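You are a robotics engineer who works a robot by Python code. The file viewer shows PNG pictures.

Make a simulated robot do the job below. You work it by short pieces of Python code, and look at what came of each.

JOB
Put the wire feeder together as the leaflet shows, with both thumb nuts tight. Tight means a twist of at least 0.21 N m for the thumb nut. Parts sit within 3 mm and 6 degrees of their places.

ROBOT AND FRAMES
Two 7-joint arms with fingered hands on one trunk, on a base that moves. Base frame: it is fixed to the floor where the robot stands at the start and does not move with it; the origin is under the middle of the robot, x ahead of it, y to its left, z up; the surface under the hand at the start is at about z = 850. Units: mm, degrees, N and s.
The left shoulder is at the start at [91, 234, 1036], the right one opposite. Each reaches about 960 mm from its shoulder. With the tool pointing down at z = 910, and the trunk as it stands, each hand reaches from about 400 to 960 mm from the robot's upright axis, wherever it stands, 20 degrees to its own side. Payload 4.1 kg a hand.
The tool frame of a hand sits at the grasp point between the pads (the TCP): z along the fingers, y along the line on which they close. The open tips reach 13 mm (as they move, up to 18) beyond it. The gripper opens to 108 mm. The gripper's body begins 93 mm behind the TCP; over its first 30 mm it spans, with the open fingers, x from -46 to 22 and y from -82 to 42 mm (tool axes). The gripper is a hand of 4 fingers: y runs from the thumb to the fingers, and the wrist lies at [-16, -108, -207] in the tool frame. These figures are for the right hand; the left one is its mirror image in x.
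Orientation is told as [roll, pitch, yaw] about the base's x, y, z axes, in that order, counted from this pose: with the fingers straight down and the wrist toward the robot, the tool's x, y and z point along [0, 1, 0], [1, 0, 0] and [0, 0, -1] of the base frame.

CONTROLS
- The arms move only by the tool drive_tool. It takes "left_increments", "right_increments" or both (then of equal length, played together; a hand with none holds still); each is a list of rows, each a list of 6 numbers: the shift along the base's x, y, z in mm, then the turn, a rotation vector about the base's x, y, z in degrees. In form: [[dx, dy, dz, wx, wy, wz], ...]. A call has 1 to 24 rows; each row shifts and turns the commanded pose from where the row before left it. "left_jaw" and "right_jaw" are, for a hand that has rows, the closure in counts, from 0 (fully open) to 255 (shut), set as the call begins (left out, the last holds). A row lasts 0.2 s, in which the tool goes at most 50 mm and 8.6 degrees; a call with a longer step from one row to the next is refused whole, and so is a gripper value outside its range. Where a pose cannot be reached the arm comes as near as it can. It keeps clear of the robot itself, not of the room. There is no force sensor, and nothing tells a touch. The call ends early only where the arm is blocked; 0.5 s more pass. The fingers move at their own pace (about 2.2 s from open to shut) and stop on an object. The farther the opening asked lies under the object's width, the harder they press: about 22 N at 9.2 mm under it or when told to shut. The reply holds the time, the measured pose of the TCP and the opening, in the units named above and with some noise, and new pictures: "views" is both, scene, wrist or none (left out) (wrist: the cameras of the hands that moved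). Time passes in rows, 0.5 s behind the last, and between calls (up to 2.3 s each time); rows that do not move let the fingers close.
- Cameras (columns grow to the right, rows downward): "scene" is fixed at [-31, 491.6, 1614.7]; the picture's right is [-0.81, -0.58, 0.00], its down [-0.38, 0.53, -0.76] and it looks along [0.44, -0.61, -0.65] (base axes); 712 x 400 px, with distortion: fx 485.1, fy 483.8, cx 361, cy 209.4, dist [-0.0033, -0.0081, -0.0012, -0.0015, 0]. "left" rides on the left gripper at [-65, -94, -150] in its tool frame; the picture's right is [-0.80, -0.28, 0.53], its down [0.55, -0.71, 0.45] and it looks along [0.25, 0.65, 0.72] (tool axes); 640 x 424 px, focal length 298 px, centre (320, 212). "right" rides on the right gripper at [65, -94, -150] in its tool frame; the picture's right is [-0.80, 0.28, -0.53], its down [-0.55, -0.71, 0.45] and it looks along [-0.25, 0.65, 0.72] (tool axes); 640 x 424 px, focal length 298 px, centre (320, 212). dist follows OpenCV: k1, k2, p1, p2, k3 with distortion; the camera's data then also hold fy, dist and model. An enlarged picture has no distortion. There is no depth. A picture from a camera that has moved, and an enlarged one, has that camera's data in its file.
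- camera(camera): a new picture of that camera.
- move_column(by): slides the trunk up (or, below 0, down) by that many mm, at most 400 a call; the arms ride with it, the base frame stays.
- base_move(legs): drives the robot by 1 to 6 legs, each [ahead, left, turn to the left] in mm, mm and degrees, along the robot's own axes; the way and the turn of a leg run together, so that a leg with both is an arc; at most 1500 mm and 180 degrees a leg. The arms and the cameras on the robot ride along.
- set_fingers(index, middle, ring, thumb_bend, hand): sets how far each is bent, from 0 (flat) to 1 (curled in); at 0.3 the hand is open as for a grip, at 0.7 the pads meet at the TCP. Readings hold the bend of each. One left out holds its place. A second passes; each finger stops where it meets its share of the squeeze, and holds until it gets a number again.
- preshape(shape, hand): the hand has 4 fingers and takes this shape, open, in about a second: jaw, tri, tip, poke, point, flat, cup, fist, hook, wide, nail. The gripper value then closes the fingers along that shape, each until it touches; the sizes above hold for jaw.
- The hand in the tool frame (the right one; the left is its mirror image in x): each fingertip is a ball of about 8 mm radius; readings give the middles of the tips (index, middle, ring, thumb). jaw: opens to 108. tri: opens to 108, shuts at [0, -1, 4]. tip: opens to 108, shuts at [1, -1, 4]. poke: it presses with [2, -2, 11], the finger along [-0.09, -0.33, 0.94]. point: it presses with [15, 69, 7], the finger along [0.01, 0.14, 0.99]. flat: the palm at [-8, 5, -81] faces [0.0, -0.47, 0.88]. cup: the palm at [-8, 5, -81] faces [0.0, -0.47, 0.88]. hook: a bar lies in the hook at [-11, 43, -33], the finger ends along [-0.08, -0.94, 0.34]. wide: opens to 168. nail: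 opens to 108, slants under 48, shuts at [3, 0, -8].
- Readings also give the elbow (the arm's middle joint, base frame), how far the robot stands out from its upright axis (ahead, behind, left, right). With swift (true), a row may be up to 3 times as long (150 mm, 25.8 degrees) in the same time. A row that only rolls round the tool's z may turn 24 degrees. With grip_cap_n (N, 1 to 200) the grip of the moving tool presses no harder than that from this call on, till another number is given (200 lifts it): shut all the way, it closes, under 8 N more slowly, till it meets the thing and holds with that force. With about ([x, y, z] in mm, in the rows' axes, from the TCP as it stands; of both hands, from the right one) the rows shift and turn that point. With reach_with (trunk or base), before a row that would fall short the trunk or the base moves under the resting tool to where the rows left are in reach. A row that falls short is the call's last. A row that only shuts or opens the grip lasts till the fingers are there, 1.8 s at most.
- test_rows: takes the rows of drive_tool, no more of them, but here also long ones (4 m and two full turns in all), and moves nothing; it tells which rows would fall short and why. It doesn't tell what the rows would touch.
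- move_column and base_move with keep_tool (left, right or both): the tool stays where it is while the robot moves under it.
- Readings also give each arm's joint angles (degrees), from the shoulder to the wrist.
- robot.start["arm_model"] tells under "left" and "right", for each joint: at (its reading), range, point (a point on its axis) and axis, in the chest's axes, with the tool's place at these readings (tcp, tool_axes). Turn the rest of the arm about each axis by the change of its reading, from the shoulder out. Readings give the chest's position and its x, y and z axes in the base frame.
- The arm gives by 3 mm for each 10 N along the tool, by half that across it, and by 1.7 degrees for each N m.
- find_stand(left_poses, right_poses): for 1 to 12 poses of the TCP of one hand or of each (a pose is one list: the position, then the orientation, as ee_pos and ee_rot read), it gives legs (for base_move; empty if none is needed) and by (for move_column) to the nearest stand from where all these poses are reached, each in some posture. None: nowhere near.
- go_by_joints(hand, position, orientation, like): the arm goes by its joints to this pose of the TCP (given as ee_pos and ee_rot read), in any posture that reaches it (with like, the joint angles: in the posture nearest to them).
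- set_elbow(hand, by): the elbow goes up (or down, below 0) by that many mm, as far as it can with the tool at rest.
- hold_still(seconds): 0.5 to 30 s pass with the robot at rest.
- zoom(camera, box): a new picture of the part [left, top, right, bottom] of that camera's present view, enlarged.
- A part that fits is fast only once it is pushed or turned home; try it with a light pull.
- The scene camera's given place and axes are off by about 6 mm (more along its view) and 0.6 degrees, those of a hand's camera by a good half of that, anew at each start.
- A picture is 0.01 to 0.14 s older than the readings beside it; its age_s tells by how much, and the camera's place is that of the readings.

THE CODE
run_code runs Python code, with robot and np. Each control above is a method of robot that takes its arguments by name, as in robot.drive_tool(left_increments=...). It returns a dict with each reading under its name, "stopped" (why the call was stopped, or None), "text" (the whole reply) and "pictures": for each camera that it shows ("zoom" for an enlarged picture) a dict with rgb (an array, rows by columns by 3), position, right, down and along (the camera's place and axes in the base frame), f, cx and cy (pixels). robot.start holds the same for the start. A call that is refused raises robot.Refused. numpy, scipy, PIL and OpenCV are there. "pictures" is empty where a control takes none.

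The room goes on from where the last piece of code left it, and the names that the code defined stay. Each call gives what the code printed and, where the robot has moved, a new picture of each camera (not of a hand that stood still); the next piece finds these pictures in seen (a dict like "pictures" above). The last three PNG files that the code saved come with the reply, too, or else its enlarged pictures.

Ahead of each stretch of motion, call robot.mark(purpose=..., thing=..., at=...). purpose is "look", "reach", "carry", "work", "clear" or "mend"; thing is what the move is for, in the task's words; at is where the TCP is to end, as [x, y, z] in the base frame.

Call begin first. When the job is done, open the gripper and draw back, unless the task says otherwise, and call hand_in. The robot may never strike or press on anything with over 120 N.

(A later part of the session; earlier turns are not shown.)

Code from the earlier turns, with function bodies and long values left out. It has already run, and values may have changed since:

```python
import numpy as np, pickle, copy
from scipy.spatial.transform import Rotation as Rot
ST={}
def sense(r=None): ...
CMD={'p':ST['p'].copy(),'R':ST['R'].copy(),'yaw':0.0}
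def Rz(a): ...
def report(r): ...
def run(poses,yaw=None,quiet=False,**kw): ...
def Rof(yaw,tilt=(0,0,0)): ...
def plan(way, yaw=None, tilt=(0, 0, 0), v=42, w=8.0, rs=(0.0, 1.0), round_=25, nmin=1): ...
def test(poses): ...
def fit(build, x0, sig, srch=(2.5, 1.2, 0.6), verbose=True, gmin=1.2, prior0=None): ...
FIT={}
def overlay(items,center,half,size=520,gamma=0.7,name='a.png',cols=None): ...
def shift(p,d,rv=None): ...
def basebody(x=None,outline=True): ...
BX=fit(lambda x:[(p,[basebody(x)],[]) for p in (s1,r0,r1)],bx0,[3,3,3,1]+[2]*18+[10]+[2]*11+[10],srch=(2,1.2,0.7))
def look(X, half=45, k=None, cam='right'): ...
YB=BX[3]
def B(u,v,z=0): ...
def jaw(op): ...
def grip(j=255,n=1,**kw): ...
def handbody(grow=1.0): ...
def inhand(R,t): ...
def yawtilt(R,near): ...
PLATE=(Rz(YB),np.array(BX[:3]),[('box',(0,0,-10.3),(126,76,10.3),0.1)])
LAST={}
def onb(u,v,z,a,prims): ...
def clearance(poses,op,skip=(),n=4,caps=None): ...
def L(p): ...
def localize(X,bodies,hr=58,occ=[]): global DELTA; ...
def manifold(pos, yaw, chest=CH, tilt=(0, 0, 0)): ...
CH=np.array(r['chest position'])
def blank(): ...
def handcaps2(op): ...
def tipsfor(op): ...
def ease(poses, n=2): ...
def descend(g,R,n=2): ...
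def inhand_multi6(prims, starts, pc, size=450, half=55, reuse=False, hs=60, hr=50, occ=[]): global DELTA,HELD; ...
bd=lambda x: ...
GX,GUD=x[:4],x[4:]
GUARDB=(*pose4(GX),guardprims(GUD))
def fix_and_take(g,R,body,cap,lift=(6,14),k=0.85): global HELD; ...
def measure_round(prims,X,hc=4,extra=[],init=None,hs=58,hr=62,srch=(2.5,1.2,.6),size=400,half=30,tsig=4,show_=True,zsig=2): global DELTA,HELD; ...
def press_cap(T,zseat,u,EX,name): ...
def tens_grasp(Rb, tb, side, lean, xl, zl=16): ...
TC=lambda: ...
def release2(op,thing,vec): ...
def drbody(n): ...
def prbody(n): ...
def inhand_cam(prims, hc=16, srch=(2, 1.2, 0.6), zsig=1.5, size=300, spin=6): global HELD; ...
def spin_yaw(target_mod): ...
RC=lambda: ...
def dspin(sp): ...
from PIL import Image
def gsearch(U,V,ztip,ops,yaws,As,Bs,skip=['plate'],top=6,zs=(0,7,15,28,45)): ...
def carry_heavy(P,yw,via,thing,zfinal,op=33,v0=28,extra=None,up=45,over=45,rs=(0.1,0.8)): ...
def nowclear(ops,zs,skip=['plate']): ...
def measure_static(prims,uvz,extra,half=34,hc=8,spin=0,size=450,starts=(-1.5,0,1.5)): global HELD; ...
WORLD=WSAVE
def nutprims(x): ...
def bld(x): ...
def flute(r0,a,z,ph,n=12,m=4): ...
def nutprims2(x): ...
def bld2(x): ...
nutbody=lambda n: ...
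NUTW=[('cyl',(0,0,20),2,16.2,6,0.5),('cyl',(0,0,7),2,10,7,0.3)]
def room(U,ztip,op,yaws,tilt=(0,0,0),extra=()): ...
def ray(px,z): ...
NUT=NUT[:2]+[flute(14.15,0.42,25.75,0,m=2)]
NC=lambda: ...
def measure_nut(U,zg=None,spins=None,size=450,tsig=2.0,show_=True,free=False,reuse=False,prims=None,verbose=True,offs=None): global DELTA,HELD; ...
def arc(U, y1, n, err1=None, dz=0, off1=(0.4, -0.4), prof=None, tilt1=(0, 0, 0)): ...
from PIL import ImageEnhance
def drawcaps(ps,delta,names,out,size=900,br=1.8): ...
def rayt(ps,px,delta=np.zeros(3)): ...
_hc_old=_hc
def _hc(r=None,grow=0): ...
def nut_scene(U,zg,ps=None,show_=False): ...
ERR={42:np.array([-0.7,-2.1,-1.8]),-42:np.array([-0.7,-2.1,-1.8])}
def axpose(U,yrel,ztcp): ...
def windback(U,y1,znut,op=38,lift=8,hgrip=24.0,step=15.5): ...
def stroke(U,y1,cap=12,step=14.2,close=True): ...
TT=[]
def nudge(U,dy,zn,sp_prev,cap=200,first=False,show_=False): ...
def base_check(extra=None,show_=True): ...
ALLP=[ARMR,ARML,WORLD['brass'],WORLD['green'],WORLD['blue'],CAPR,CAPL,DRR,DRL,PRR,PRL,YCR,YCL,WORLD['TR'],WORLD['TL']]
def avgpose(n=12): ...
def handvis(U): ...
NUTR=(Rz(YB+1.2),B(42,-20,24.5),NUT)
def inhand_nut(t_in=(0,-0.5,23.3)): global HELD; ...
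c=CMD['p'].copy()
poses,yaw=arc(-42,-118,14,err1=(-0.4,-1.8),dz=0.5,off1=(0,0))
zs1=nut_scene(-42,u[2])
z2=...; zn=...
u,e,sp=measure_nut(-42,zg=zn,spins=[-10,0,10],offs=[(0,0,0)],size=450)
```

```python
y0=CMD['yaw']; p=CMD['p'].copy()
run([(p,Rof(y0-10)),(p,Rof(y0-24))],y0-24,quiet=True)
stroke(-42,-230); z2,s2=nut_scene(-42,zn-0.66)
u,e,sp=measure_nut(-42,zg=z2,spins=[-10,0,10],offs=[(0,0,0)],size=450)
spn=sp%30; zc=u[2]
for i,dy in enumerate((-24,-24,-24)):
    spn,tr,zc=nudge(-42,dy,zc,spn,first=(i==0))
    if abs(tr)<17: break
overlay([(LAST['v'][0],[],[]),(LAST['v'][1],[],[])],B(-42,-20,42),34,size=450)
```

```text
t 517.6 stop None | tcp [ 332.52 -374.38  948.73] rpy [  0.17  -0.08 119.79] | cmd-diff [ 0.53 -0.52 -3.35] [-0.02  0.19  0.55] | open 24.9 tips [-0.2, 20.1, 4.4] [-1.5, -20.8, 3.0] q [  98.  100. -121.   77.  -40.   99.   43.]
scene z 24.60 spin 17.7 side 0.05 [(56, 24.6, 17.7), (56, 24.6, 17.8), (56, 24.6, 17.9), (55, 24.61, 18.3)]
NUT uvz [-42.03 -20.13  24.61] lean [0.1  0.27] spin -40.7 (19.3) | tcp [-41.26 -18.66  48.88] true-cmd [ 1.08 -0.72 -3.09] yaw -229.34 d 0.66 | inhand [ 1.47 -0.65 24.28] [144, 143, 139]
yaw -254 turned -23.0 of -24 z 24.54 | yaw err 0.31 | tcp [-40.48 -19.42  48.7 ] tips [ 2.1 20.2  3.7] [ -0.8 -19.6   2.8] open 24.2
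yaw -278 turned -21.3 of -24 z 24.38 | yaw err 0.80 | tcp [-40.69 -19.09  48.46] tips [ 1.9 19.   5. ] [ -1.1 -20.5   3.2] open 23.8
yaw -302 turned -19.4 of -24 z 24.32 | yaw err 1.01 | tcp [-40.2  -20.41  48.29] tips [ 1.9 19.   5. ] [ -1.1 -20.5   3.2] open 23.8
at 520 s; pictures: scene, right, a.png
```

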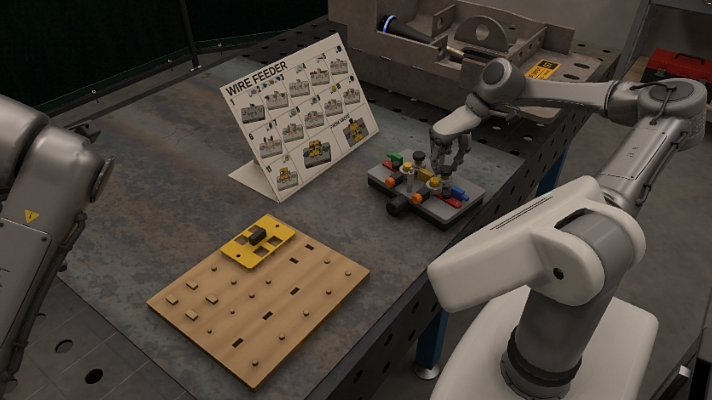

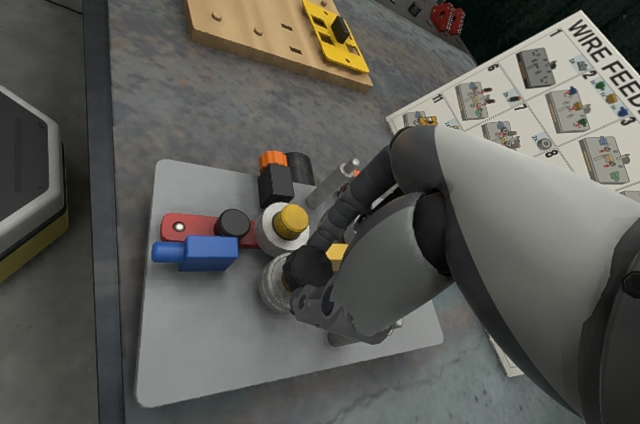

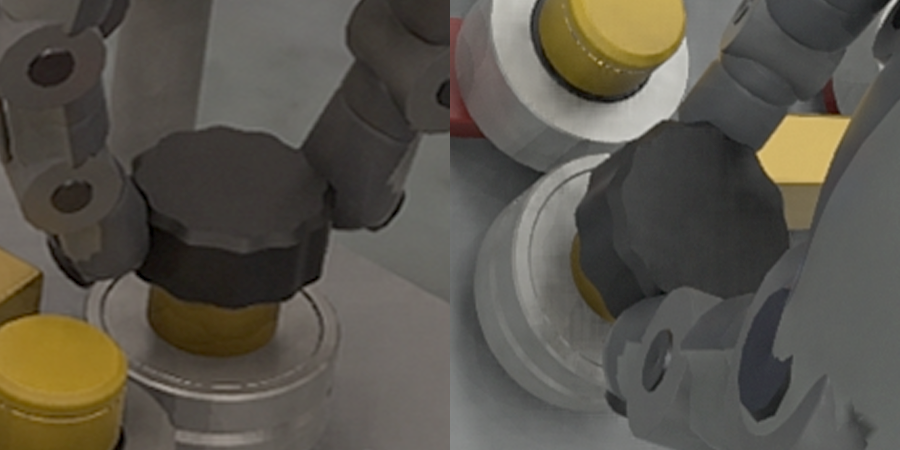

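```python
for i in range(2):
    spn,tr,zc=nudge(-42,-10,zc,spn)
    print(ST['p']-CMD['p'])
    if TT[-1][4]>1.3 or abs(tr)<4: break
overlay([(LAST['v'][0],[],[]),(LAST['v'][1],[],[])],B(-42,-20,42),34,size=450)
```

```text
yaw -312 turned -2.9 of -10 z 24.30 | yaw err 0.76 | tcp [-39.11 -21.94  48.05] tips [ 1.9 19.   5. ] [ -1.1 -20.5   3.2] open 24.0
[ 2.2  -3.13 -4.7 ]
at 521 s; pictures: scene, right, a.png
```

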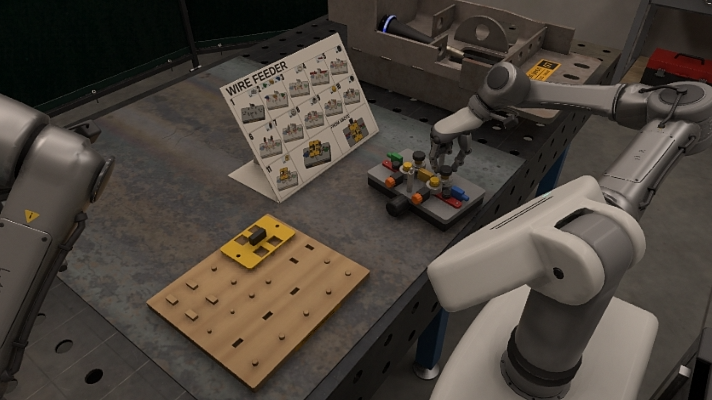

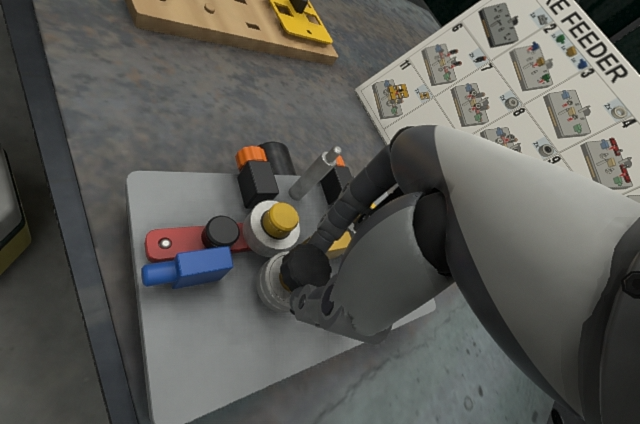

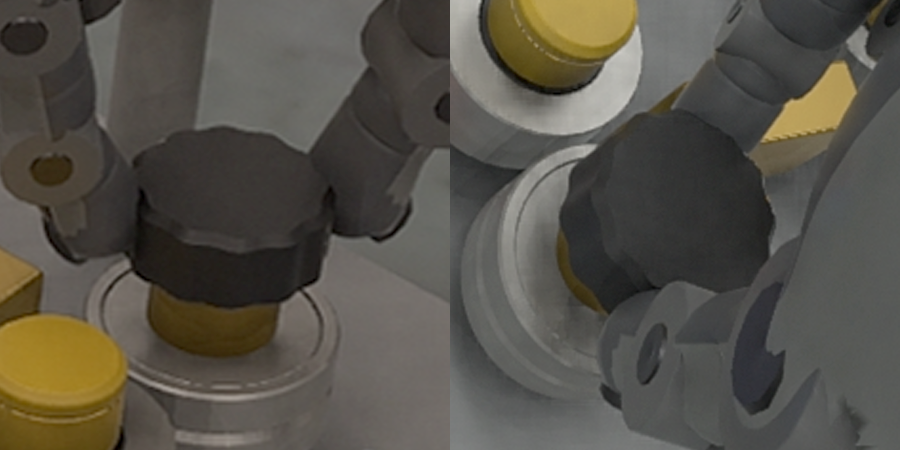

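```python
def handvis(U):
    pr=look(B(0,0,25),125,k=2); fixed=[basebody()]+ALLP+([NUTR] if U<0 else []); H=[handbody(1.5),PLATE,(Rz(0),B(U,-20,24.3),NUTW)]
    bd=lambda x:[(shift(pr,x[:3],x[3:]),fixed,H)]
    x=fit(bd,np.zeros(6),[3]*3+[1]*3,srch=(3,1.5,.8,.5),verbose=False); q=bd(x)[0][0]
    Rc=np.c_[q['right'],q['down'],q['along']]; return np.array(q['position']),Rc,FIT['sd'],CMD['R'].copy()
va=handvis(-42)
spn,tr,zc=nudge(-42,-10,zc,spn)
L1=(ST['p']-CMD['p'],Rot.from_matrix(ST['R']@CMD['R'].T).as_rotvec(degrees=True)); v1=handvis(-42)
print('change of lag in this step',Rot.from_matrix(v1[1]@va[1].T).as_rotvec(degrees=True)[2]+10)
robot.mark(purpose='clear',thing='thumb nut',at=L(CMD['p']+ERR[-42]))
r=run([(CMD['p'].copy(),CMD['R'])],right_jaw=jaw(37),quiet=True)
L0=(ST['p']-CMD['p'],Rot.from_matrix(ST['R']@CMD['R'].T).as_rotvec(degrees=True)); v0=handvis(-42)
print('spring-back',L1[0]-L0[0],L1[1]-L0[1],'in tool',CMD['R'].T@(L1[0]-L0[0]))
print('by vision',Rot.from_matrix(v1[1]@v0[1].T).as_rotvec(degrees=True),v1[0]-v0[0],v0[2])
print(nut_scene(-42,24.4,show_=True))
```

```text
yaw -322 turned -3.0 of -10 z 24.38 | yaw err 0.79 | tcp [-40.04 -21.49  48.22] tips [ 1.9 19.   5. ] [ -1.1 -20.5   3.2] open 24.0
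change of lag in this step -0.057474610160735295
spring-back [ 2.51 -0.18  1.64] [-0.1  -0.06  0.24] in tool [-1.31  2.15 -1.64]
by vision [-0.02  0.03  0.41] [ 1.69 -1.55  0.39] [0.17 0.25 0.24 0.07 0.06 0.03]
scene z 24.46 spin 10.5 side 0.08 [(188, 24.46, 10.5), (188, 24.46, 10.5), (188, 24.46, 10.6), (188, 24.46, 11.0)]
(np.float64(24.456893115826876), np.float64(10.523673840942132))
at 523 s; pictures: scene, right, a.png
```

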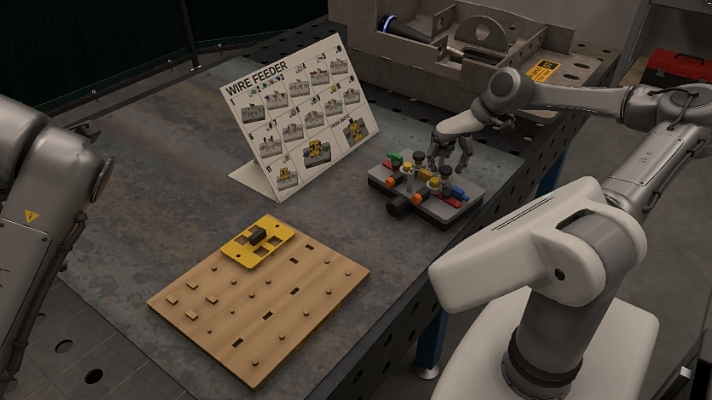

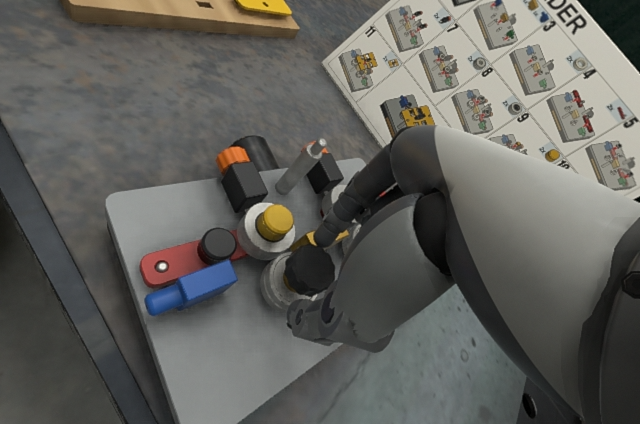

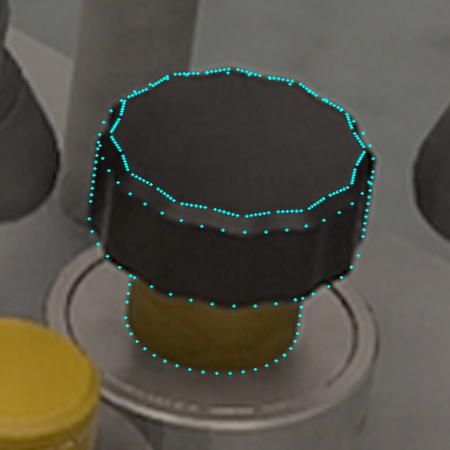

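```python
robot.mark(purpose='work',thing='thumb nut',at=L(CMD['p']+ERR[-42]))
tcp=ST['p']+DELTA
p=CMD['p'].copy(); run([(p,Rof(YB-315)),(p,Rof(YB-308))],YB-308,quiet=True)
def lagvis(U):
    v=handvis(U); Rt=v[1]; rel=CMD['R'].T@Rt; pos=CMD['R'].T@(v[0]-CMD['p']); return rel,pos
def lagdiff(a,b):
    w=Rot.from_matrix(a[0]@b[0].T).as_rotvec(degrees=True); d=a[1]-b[1]-np.cross(np.radians(w),[65,-94,-150]); return -w[2],d
f0=lagvis(-42); print(Rz(-YB)@(ST['p']+DELTA-BX[:3]))
grip(grip_cap_n=200)
f1=lagvis(-42); print('after closing',lagdiff(f1,f0)); s_prev=nut_scene(-42,24.4)[1]; HIST=[]
for i in range(2):
    y=CMD['yaw']-4; run([(p,Rof(y))],y,quiet=True); f=lagvis(-42); s=nut_scene(-42,24.4)[1]
    print('yaw %.0f'%(y-YB),'lag',lagdiff(f,f0),'nut turned %.1f'%((s-s_prev+15)%30-15),ST['r']['right_fingertips'][0],ST['r']['right_fingertips'][3]); HIST.append((y-YB,lagdiff(f,f0),s))
blank()
```

```text
[-40.68 -20.61  48.02]
t 526.3 stop None | tcp [ 334.54 -377.03  948.01] rpy [ 0.07 -0.06 41.56] | cmd-diff [ 2.56 -3.17 -4.07] [0.09 0.   0.32] | open 25.8 tips [1.1, 20.4, 3.3] [-1.2, -21.5, 3.0] q [ 101.  122. -119.   97.  -42.   56.  111.]
after closing (np.float64(0.05179728152754417), array([0.18, 0.36, 0.59]))
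scene z 24.31 spin 10.3 side 0.10 [(173, 24.31, 10.3), (173, 24.31, 10.5), (173, 24.31, 11.0), (172, 24.31, 11.0)]
scene z 24.30 spin 10.2 side 0.08 [(178, 24.3, 10.2), (178, 24.3, 10.1), (178, 24.3, 10.1), (178, 24.31, 10.4)]
yaw -312 lag (np.float64(0.4780020091267994), array([-0.58,  0.51,  0.83])) nut turned -0.1 [0.6, 18.9, 3.7] [-1.2, -21.5, 3.0]
scene z 24.30 spin 10.3 side 0.07 [(169, 24.3, 10.3), (168, 24.3, 10.5), (168, 24.3, 10.6), (168, 24.3, 10.3)]
yaw -316 lag (np.float64(0.6201455811483095), array([-1.02,  0.76,  1.11])) nut turned -0.0 [0.6, 18.9, 3.7] [-1.2, -21.5, 3.0]
at 528 s; pictures: scene, right
```

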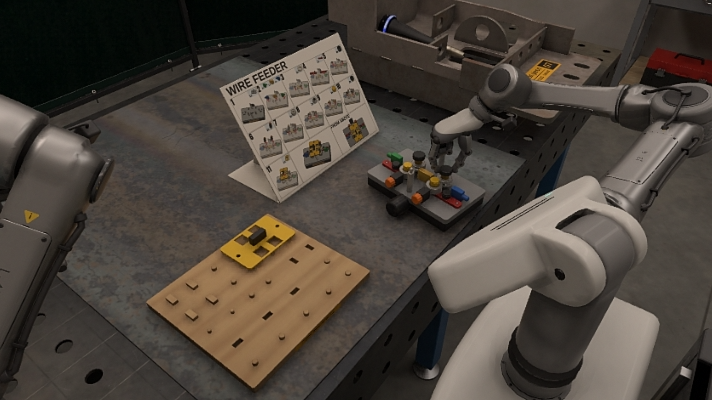

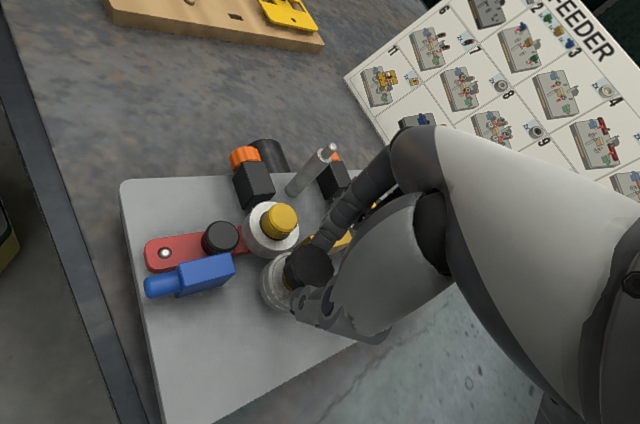

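```python
for i in range(2):
    y=CMD['yaw']-4; run([(p,Rof(y))],y,quiet=True); f=lagvis(-42); s=nut_scene(-42,24.4)[1]; lg=lagdiff(f,f0)
    print('yaw %.0f'%(y-YB),'lag',lg,'nut turned %.1f'%((s-s_prev+15)%30-15),ST['r']['right_fingertips'][0],ST['r']['right_fingertips'][3]); HIST.append((y-YB,lg,s))
    if lg[0]<HIST[-2][1][0]+0.03: break
robot.mark(purpose='clear',thing='thumb nut',at=L(CMD['p']+ERR[-42]))
r=run([(CMD['p'].copy(),CMD['R'])],right_jaw=jaw(37),quiet=True)
f2=lagvis(-42); print('spring-back',lagdiff(f,f2),'free shift',lagdiff(f2,f0))
print(nut_scene(-42,24.4,show_=True))
```

```text
scene z 24.30 spin 10.3 side 0.08 [(156, 24.3, 10.3), (156, 24.31, 10.3), (156, 24.3, 10.3), (156, 24.31, 10.2)]
yaw -320 lag (np.float64(0.8656276516398509), array([-0.68,  0.99,  1.18])) nut turned -0.1 [0.6, 18.9, 3.7] [-1.2, -21.5, 3.0]
scene z 24.31 spin 10.0 side 0.07 [(165, 24.31, 10.0), (165, 24.31, 10.0), (164, 24.31, 9.9), (164, 24.31, 9.9)]
yaw -324 lag (np.float64(0.84416683917634), array([-0.18,  1.16,  1.01])) nut turned -0.3 [2.1, 19.3, 4.7] [-1.2, -21.5, 3.0]
spring-back (np.float64(0.516349088624535), array([-0.01,  0.01, -0.06])) free shift (np.float64(0.3276879772668348), array([-0.17,  1.14,  1.07]))
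scene z 24.46 spin 10.3 side 0.08 [(190, 24.46, 10.3), (190, 24.46, 10.7), (190, 24.45, 10.3), (190, 24.46, 10.3)]
(np.float64(24.455800391396625), np.float64(10.312310851298221))
at 531 s; pictures: scene, right, a.png
```

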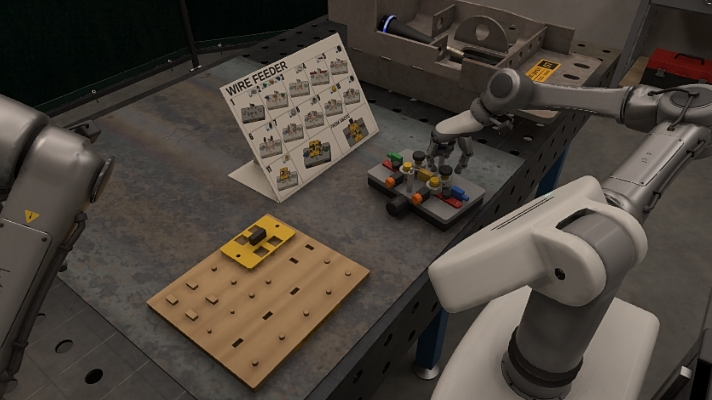

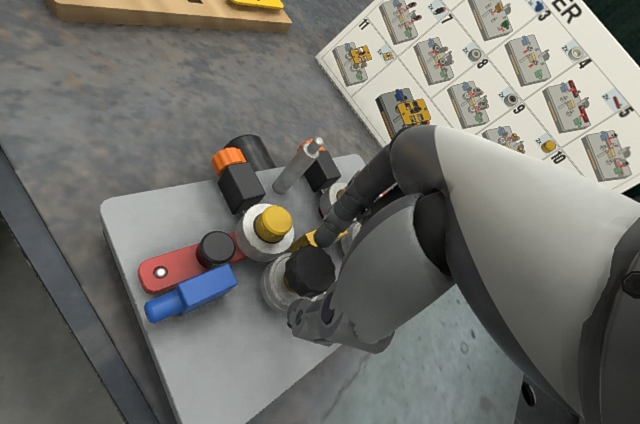

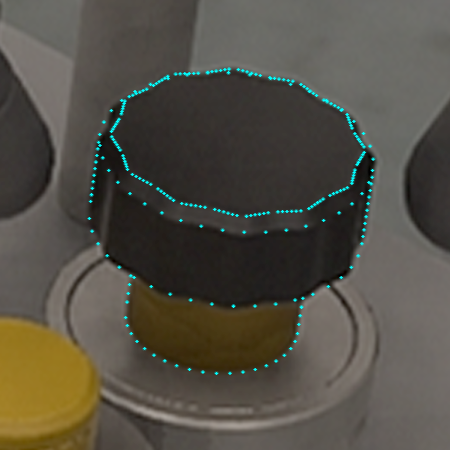

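```python
WORLD['nutL']=onb(-42,-20,24.4,0,NUTW); NUTL=(Rz(YB+10.3),B(-42,-20,24.4),NUT)
print(GX,GUD,GUARDB[0],GUARDB[1]); print(GUARDB[2]); print(WORLD['guard'])
ps=look(GUARDB[1]+[0,0,5],95,cam='scene')
overlay([(ps,[GUARDB],[])],GUARDB[1]+[0,0,5],92,size=900)
```

```text
[575.1   14.41 881.04  88.37] [69.98 48.04  3.    4.5  20.04 29.02 12.04 14.01 19.65  6.56 22.25] [[ 0.03 -1.    0.  ]
 [ 1.    0.03  0.  ]
 [ 0.    0.    1.  ]] [575.1   14.41 881.04]
[('rect', (0, 0, np.float64(2.99997595808006)), (np.float64(69.9795666030086), np.float64(48.03656416330361)), 0.1, 14), ('circ', (58, 0, np.float64(2.99997595808006)), np.float64(4.500645181580497)), ('circ', (-58, 0, np.float64(2.99997595808006)), np.float64(4.500645181580497)), ('box', (0, 0, np.float64(14.127278329300871)), (np.float64(19.651261201365628), np.float64(6.555176856921161), np.float64(11.127302371220813)), 1.0), ('obox', (0, 0, np.float64(1.3999879790400298)), (np.float64(68.9795666030086), np.float64(47.03656416330361), np.float64(1.3999879790400298)), 0.1), ('rect', (np.float64(20.04289882151845), np.float64(29.024918176303366), np.float64(2.99997595808006)), (np.float64(12.042335965502293), np.float64(14.009911867783497))), ('rect', (np.float64(20.04289882151845), np.float64(-29.024918176303366), np.float64(2.99997595808006)), (np.float64(12.042335965502293), np.float64(14.009911867783497))), ('rect', (np.float64(-20.04289882151845), np.float64(29.024918176303366), np.float64(2.99997595808006)), (np.float64(12.042335965502293), np.float64(14.009911867783497))), ('rect', (np.float64(-20.04289882151845), np.float64(-29.024918176303366), np.float64(2.99997595808006)), (np.float64(12.042335965502293), np.float64(14.009911867783497)))]
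(array([[ 0.03, -1.  ,  0.  ],
       [ 1.  ,  0.03,  0.  ],
       [ 0.  ,  0.  ,  1.  ]]), array([575.1 ,  14.41, 881.04]), [('box', (0, 0, 1), (70, 48, 2), 0.5), ('box', (0, 0, 14), (20, 7, 11.2), 1)])
at 531 s; pictures: a.png
```

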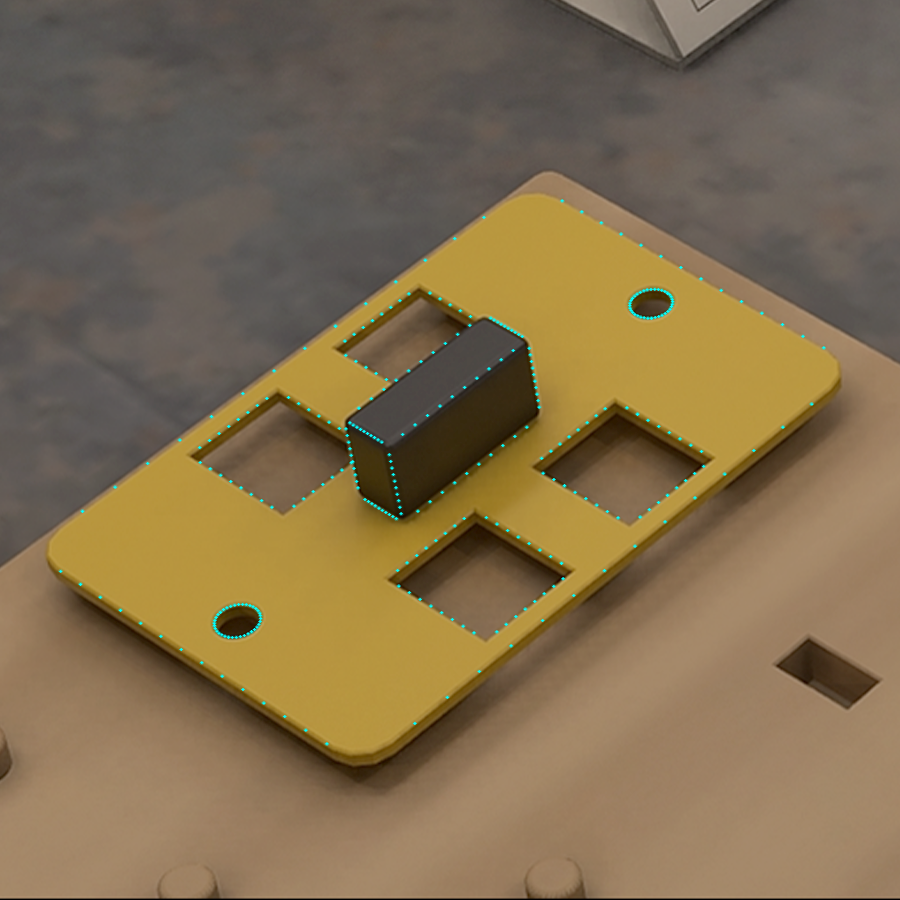

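```python
ps=look(GUARDB[1]+[-40,0,-4],45,cam='scene'); im=ImageEnhance.Brightness(Image.fromarray(ps['rgb'])).enhance(1.9); im.resize((800,int(800*im.size[1]/im.size[0])),Image.LANCZOS).save('g1.png')
pr=look(GUARDB[1],80); ImageEnhance.Brightness(Image.fromarray(pr['rgb'])).enhance(1.6).resize((1100,int(1100*pr['rgb'].shape[0]/pr['rgb'].shape[1])),Image.LANCZOS).save('g2.png')
z=robot.zoom(camera='right',box=[325,40,445,120])['pictures']['zoom']; ImageEnhance.Brightness(Image.fromarray(z['rgb'])).enhance(1.3).resize((1100,730),Image.LANCZOS).save('g3.png')
```

```text
at 531 s; pictures: g1.png, g2.png, g3.png
```

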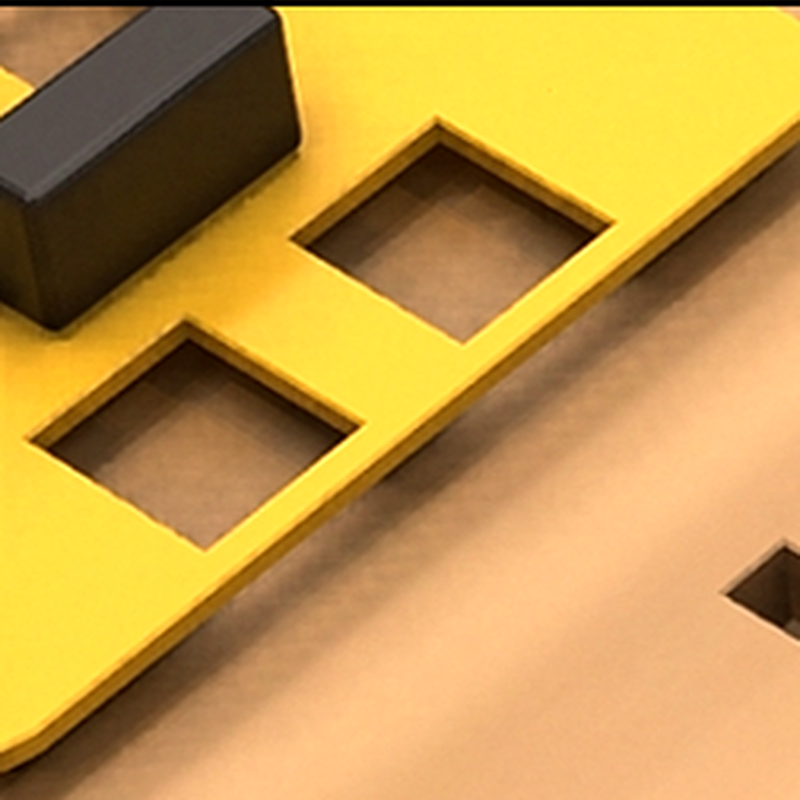

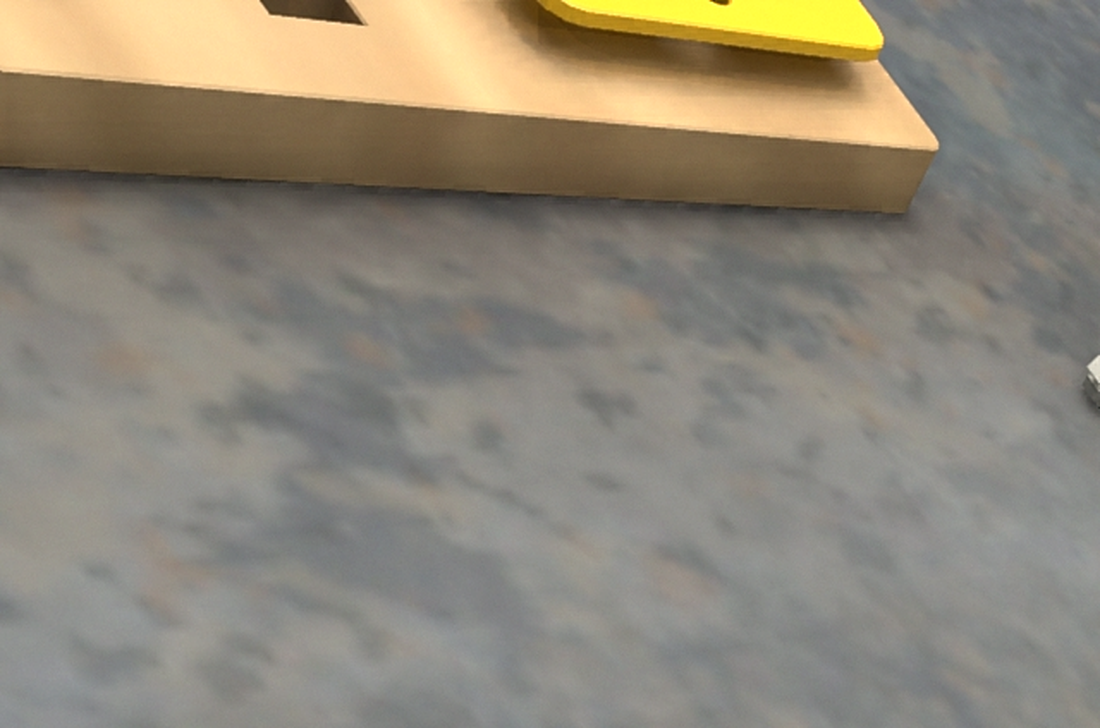

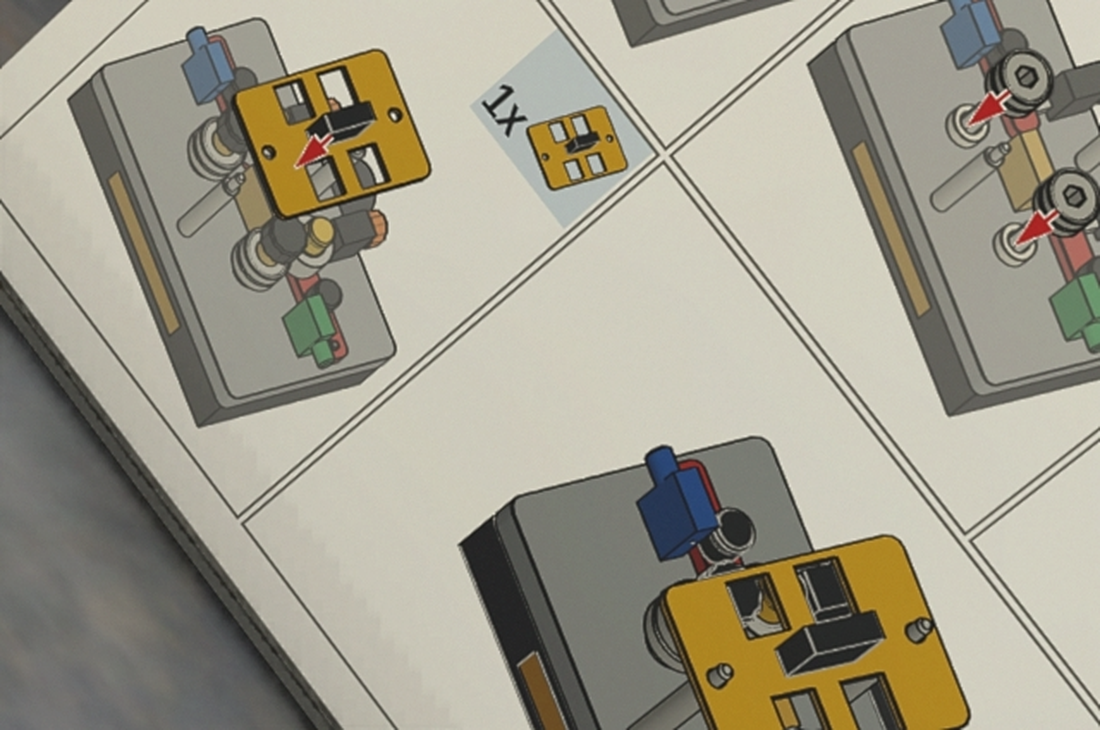

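```python
GY=GX[3]-270.0   # hand yaw: pinch across the handle
gtip=np.array([GX[0],GX[1],GX[2]+3+13.0])
Rg=Rof(GY,(0,-1.0,0)); gg=gtip-Rg@np.array([0,-0.6,3.7])
Rp=Rof(YB-180,(0,-1.0,0)); gp=B(0,0,56.3+16)-Rp@np.array([0,-0.6,3.7])
p1=CMD['p']+[14,32,66]
chain=[(CMD['p']+[0,0,30],CMD['R']),(p1,Rof(CMD['yaw']+24)),(np.array([450,-170,1015.]),Rof(-250)),(gg+[-10,-20,65],Rg),(gg,Rg),(gg+[0,0,60],Rg),(np.array([470,-190,1020.]),Rof(-186)),(gp+[0,0,45],Rp),(gp,Rp)]
print(test(chain)); print(manifold(gp+[0,0,20],YB-180)[:4],manifold(gg,GY)[:5])
```

```text
every row is in reach
right fingertips at the last pose, as now bent (base frame): [[350.0, -361.0, 969.0], [384.0, -358.0, 1025.0], [390.0, -341.0, 1033.0], [405.0, -369.0, 969.0]]
[(-145, -1, 6, 1235), (-130, -5, 6, 1211), (-115, -9, 6, 1190), (-100, -12, 6, 1171)] [(-145, 2, 3, 1207), (-130, 10, 6, 1182), (-115, 6, 6, 1153), (-100, 2, 6, 1122), (-85, -3, 6, 1090)]
at 531 s; pictures: scene
```

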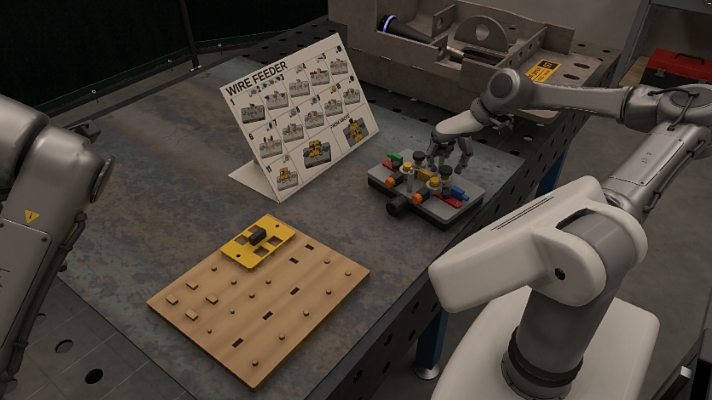

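```python
for dz in (0,70,110,150):
    ch=CH+np.array([0,0,dz])
    print(dz,'place',max(manifold(gp+[0,0,15],YB-180,ch)[:5],key=lambda m:m[1]),'high',max(manifold(gp+[0,0,50],YB-180,ch)[:5],key=lambda m:m[1]),'pick',max(manifold(gg,GY,ch)[:6],key=lambda m:m[1]))
print(ST['r']['text'][-700:])
```

```text
0 place (-145, 2, 3, 1288) high (-145, 2, 3, 1298) pick (-130, 9, 6, 1187)
70 place (-130, 11, 6, 1311) high (-130, 7, 6, 1323) pick (-130, 13, 6, 1212)
110 place (-130, 16, 6, 1337) high (-130, 12, 6, 1350) pick (-130, 15, 6, 1222)
150 place (-130, 17, 3, 1360) high (-130, 16, 6, 1375) pick (-130, 15, 6, 1226)
4]
left_elbow: [341.6, 609.6, 1141.8]
right_ee_pos: [332.9, -376.8, 947.5]
right_ee_rot: [0.3, 0.1, 26.0]
right_opening: 42.3
right_shape: tip
right_bend: [0.55, 0.93, 0.96, 0.54]
right_fingertips: [[0.4, 27.8, 3.8], [-8.6, -3.5, -51.8], [-26.3, -7.5, -61.5], [-2.2, -27.9, 2.6]]
right_joint angles: [96.5, 125.4, -114.0, 102.1, -49.5, 47.5, 129.9]
right_elbow: [-87.6, -404.3, 1201.3]
right joints allow a turn about the tool's z of: [20.0, -320.0]
trunk travel left (down, up): [-599.0, 341.0]
robot x, y, heading: [-89.9, 186.1, -0.3]
stands out: [729.0, 289.0, 499.0, 737.0]
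chest position: [-84.4, 187.1, 1093.1]
chest axes: [[1.0, -0.003, -0.0031], [0.003, 1.0, 0.0014], [0.0031, -0.0015, 1.0]]
at 531 s; pictures: none, as the robot has not moved
```

```python
robot.mark(purpose='clear',thing='thumb nut',at=L(ST['p']+[0,0,70]))
e0=ST['p']-CMD['p']
r=robot.move_column(by=70); CMD['p']=CMD['p']+[0,0,70]; CH=CH+np.array([0,0,70]); sense(r); report(r); print(r['stopped'],e0,ST['p']-CMD['p'])
robot.mark(purpose='reach',thing='guard',at=L(gg))
r=robot.preshape(shape='tri',hand='right'); sense(r); print(r['right_fingertips'],r['right_opening'],r['right_bend'],ST['p']-CMD['p'])
```

```text
t 532.1 stop None | tcp [ 333.19 -377.05 1016.87] rpy [ 0.21  0.12 25.74] | cmd-diff [ 1.2  -3.2  -5.21] [0.14 0.2  0.51] | open 42.3 tips [0.4, 27.8, 3.8] [-2.2, -27.9, 2.6] q [  96.  126. -113.  102.  -50.   48.  130.]
None [ 1.43 -2.54 -3.76] [ 1.2  -3.2  -5.21]
[[8.6, 62.4, 4.1], [-10.9, 56.0, 4.3], [-26.6, -7.4, -60.4], [-7.0, -60.2, 1.4]] 101.8 [0.3, 0.34, 0.95, 0.33] [ 2.12 -1.77 -4.6 ]
at 533 s; pictures: scene, right, left
```

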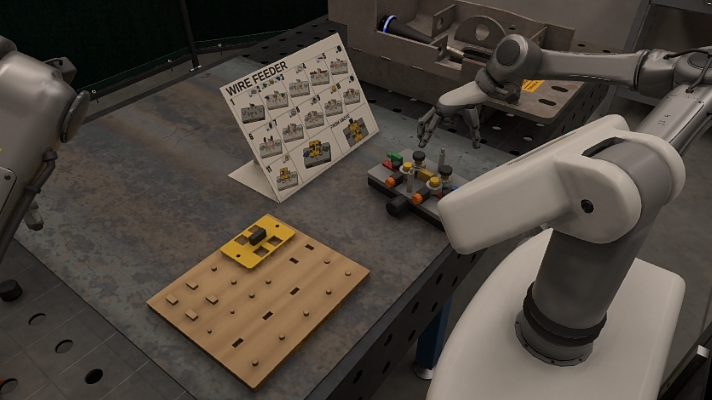

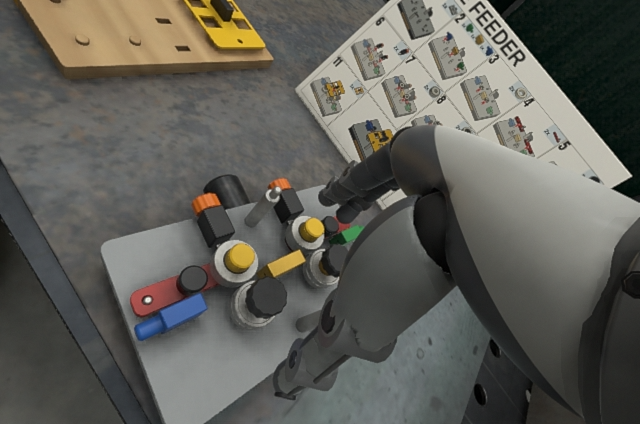

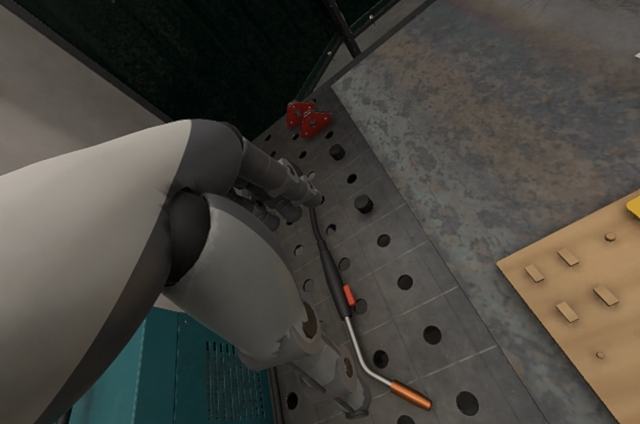

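```python
SHAPE='tri'
_hc_tip=_hc
def _hc(r=None,grow=0):
    if SHAPE!='tri': return _hc_tip(r,grow)
    c=_hc_old(r,grow); t=np.array((r or ST['r'])['right_fingertips'])
    for F,idx,x0 in ((t[0],(0,1,2),8.),(t[1],(12,10,11),-10.)):
        a=np.clip((F[1]-20)/16,-0.7,2.5); ID=F+[0,9-3*a,-14-a]; IP=F+[0,20-7*a,-35-2*a]
        c[idx[0]]=('caps',F,ID,7.5+grow); c[idx[1]]=('caps',ID,IP,9+grow); c[idx[2]]=('caps',IP,np.array([x0,36,-75]),10+grow)
    return c
_tipsfor_old=tipsfor
def tipsfor(op):
    if SHAPE!='tri': return _tipsfor_old(op)
    y=op/2+7.5; return {'right_fingertips':[[9,y,4.2],[-10,y,4.2],[-27,-6,-63],[np.interp(op,[10,30,100],[0.6,-2,-6.5]),-y-0.5,3]]}
GW=WORLD['guard']
for w in (8.0,8.2,8.4):
    poses,_=plan([np.array([450,-170,1015.]),gg+[-6,-14,72],gg+[0,0,20]],GY,(0,-1.0,0),rs=(0.0,0.92),round_=35,v=44,w=w); poses=ease(poses)
    if len(poses)<=23: break
t=test(poses+[(gg,Rg)]); c=clearance(poses[:8],0,caps=handcaps2(104)); c2=clearance(poses[8:]+[(gg,Rg)],0,caps=handcaps2(36),skip=['board']); print(len(poses),t.split('\n')[0],c,c2)
assert t.startswith('every') and len(poses)<=24 and c[0][1]>10
r=run(poses,GY,right_jaw=jaw(34))
print(r['right_fingertips'])
d=localize(GUARDB[1]+[0,0,8],[GUARDB],85)
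overlay(LAST['loc'],GUARDB[1]+[0,0,8],85,size=700)
```

```text
23 every row is in reach [('base4', 39.8, 'th tip', 6), ('base3', 50.0, 'th tip', 6), ('nutL', 57.9, 'th tip', 3), ('nutR', 67.7, 'mid tip', 0)] [('guard', 4.8, 'th tip', 15), ('table', 34.3, 'th tip', 15), ('base4', 95.1, 'th tip', 0), ('base3', 97.6, 'th tip', 0)]
t 538.6 stop None | tcp [573.97  11.23 917.47] rpy [ -0.07  -0.9  178.96] | cmd-diff [-0.6  -3.2  -3.28] [ 0.07 -0.1   0.58] | open 36.1 tips [8.3, 24.8, 3.7] [-2.3, -27.1, 3.1] q [  92.   30. -115.   37.  -41.  108.   17.]
[[8.3, 24.8, 3.7], [-10.5, 26.2, 3.5], [-26.6, -7.4, -60.4], [-2.3, -27.1, 3.1]]
delta [ 1.   -0.11 -1.02  0.02 -0.07  0.01] true-cmd [ 0.4  -3.3  -4.29] n 229 tips [[549.97   3.28 913.13]
 [602.05  12.94 912.93]]
at 539 s; pictures: scene, right, a.png
```

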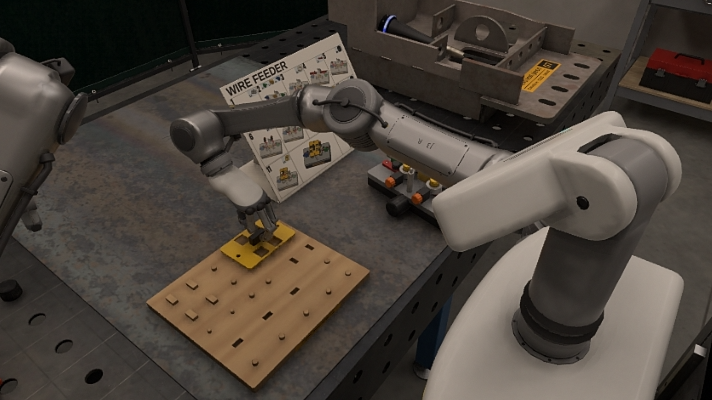

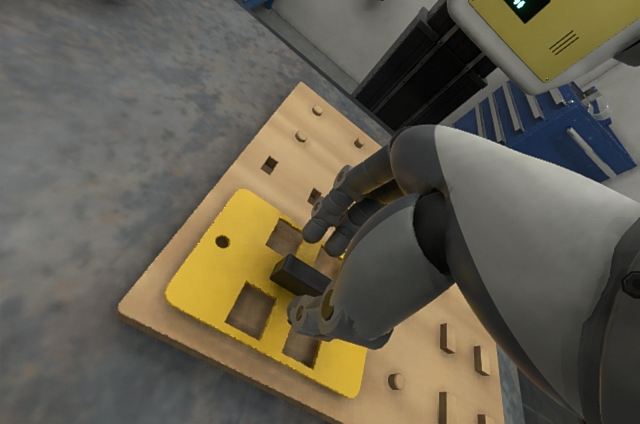

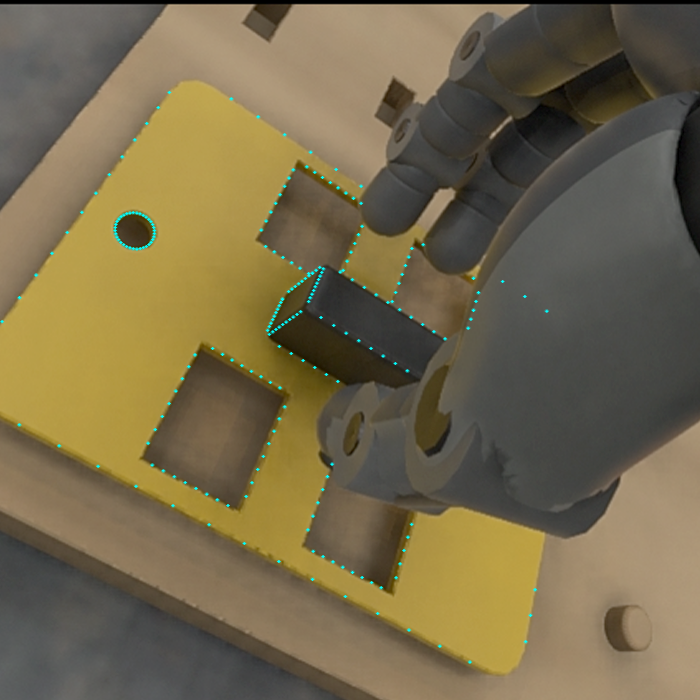

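```python
off=ST['p']+DELTA-CMD['p']
Rg2=Rof(GY-0.5,(0,-1.0,0))
descend(gg-off*[0.8,0.9,0.95],Rg2)
d=localize(GUARDB[1]+[0,0,8],[GUARDB],85)
print(gg, ST['p']+DELTA-gg, Rg.T@(ST['p']+DELTA-gg), yawtilt(ST['R'],GY))
overlay(LAST['loc'],GUARDB[1]+[0,0,12],50,size=500)
```

```text
delta [ 0.25 -0.69 -0.2  -0.01 -0.05  0.09] true-cmd [ 0.24 -2.33 -3.8 ] n 214 tips [[549.38   7.51 897.74]
 [601.57  16.59 897.46]]
[574.56  14.43 900.75] [-0.09  0.64  0.28] [-0.64  0.11 -0.28] (np.float64(-181.6721086207994), array([-0.14, -1.01, -0.  ]))
at 539 s; pictures: scene, right, a.png
```

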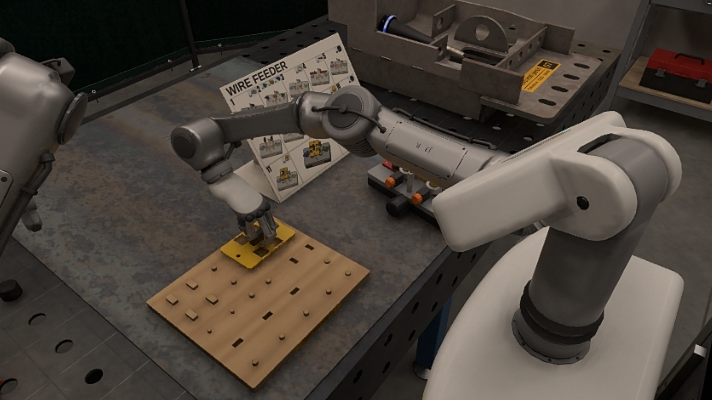

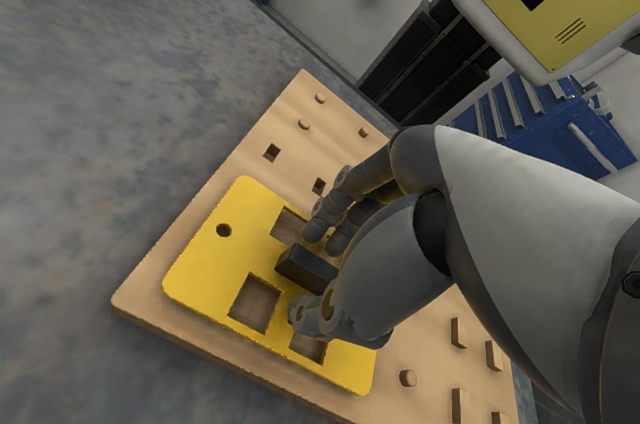

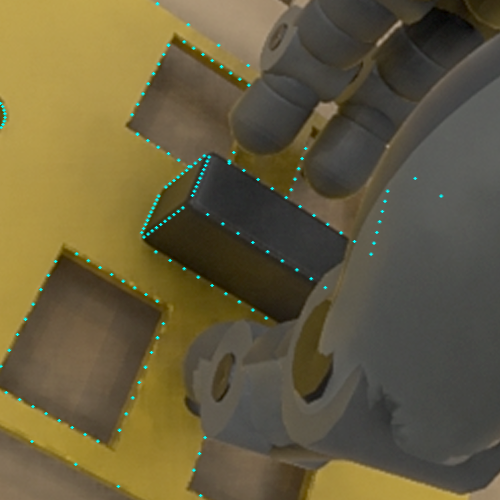

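```python
del WORLD['guard']
GP=GUARDB[2]
HELD=inhand(GUARDB[0],GUARDB[1]-DELTA)
grip(grip_cap_n=200)
robot.mark(purpose='carry',thing='guard',at=L(gp))
run([(CMD['p']+[0,0,z],CMD['R']) for z in (4,12)],quiet=True)
print(ST['r']['right_fingertips'],ST['r']['right_opening'])
inhand_multi6(GP,[(0,0,s) for s in (-3,0,3)],(0,0,14),half=85,size=520,hs=90,hr=85)
```

```text
t 541.1 stop None | tcp [575.17  15.1  901.36] rpy [ -0.04  -0.97 178.45] | cmd-diff [ 0.92 -2.3  -3.46] [ 0.04 -0.03  0.58] | open 12.3 tips [9.2, 12.1, 4.1] [0.4, -11.9, 3.6] q [  90.   29. -115.   36.  -41.  107.   17.]
[[7.8, 13.4, 4.3], [-9.3, 11.9, 3.8], [-26.9, -6.4, -69.8], [0.9, -11.6, 2.9]] 10.7
325.2 [-1.17  0.16  0.57  0.3  -1.27  2.81 -0.36 -0.23  0.3 ]
325.0 [-1.17  0.17  0.57  0.3  -1.26  2.82 -0.37 -0.23  0.31]
inhand [ 0.26  0.12 19.42] world euler [-0.24 -1.22 85.61] [572.67  16.21 893.85]
at 542 s; pictures: scene, right, a.png
```

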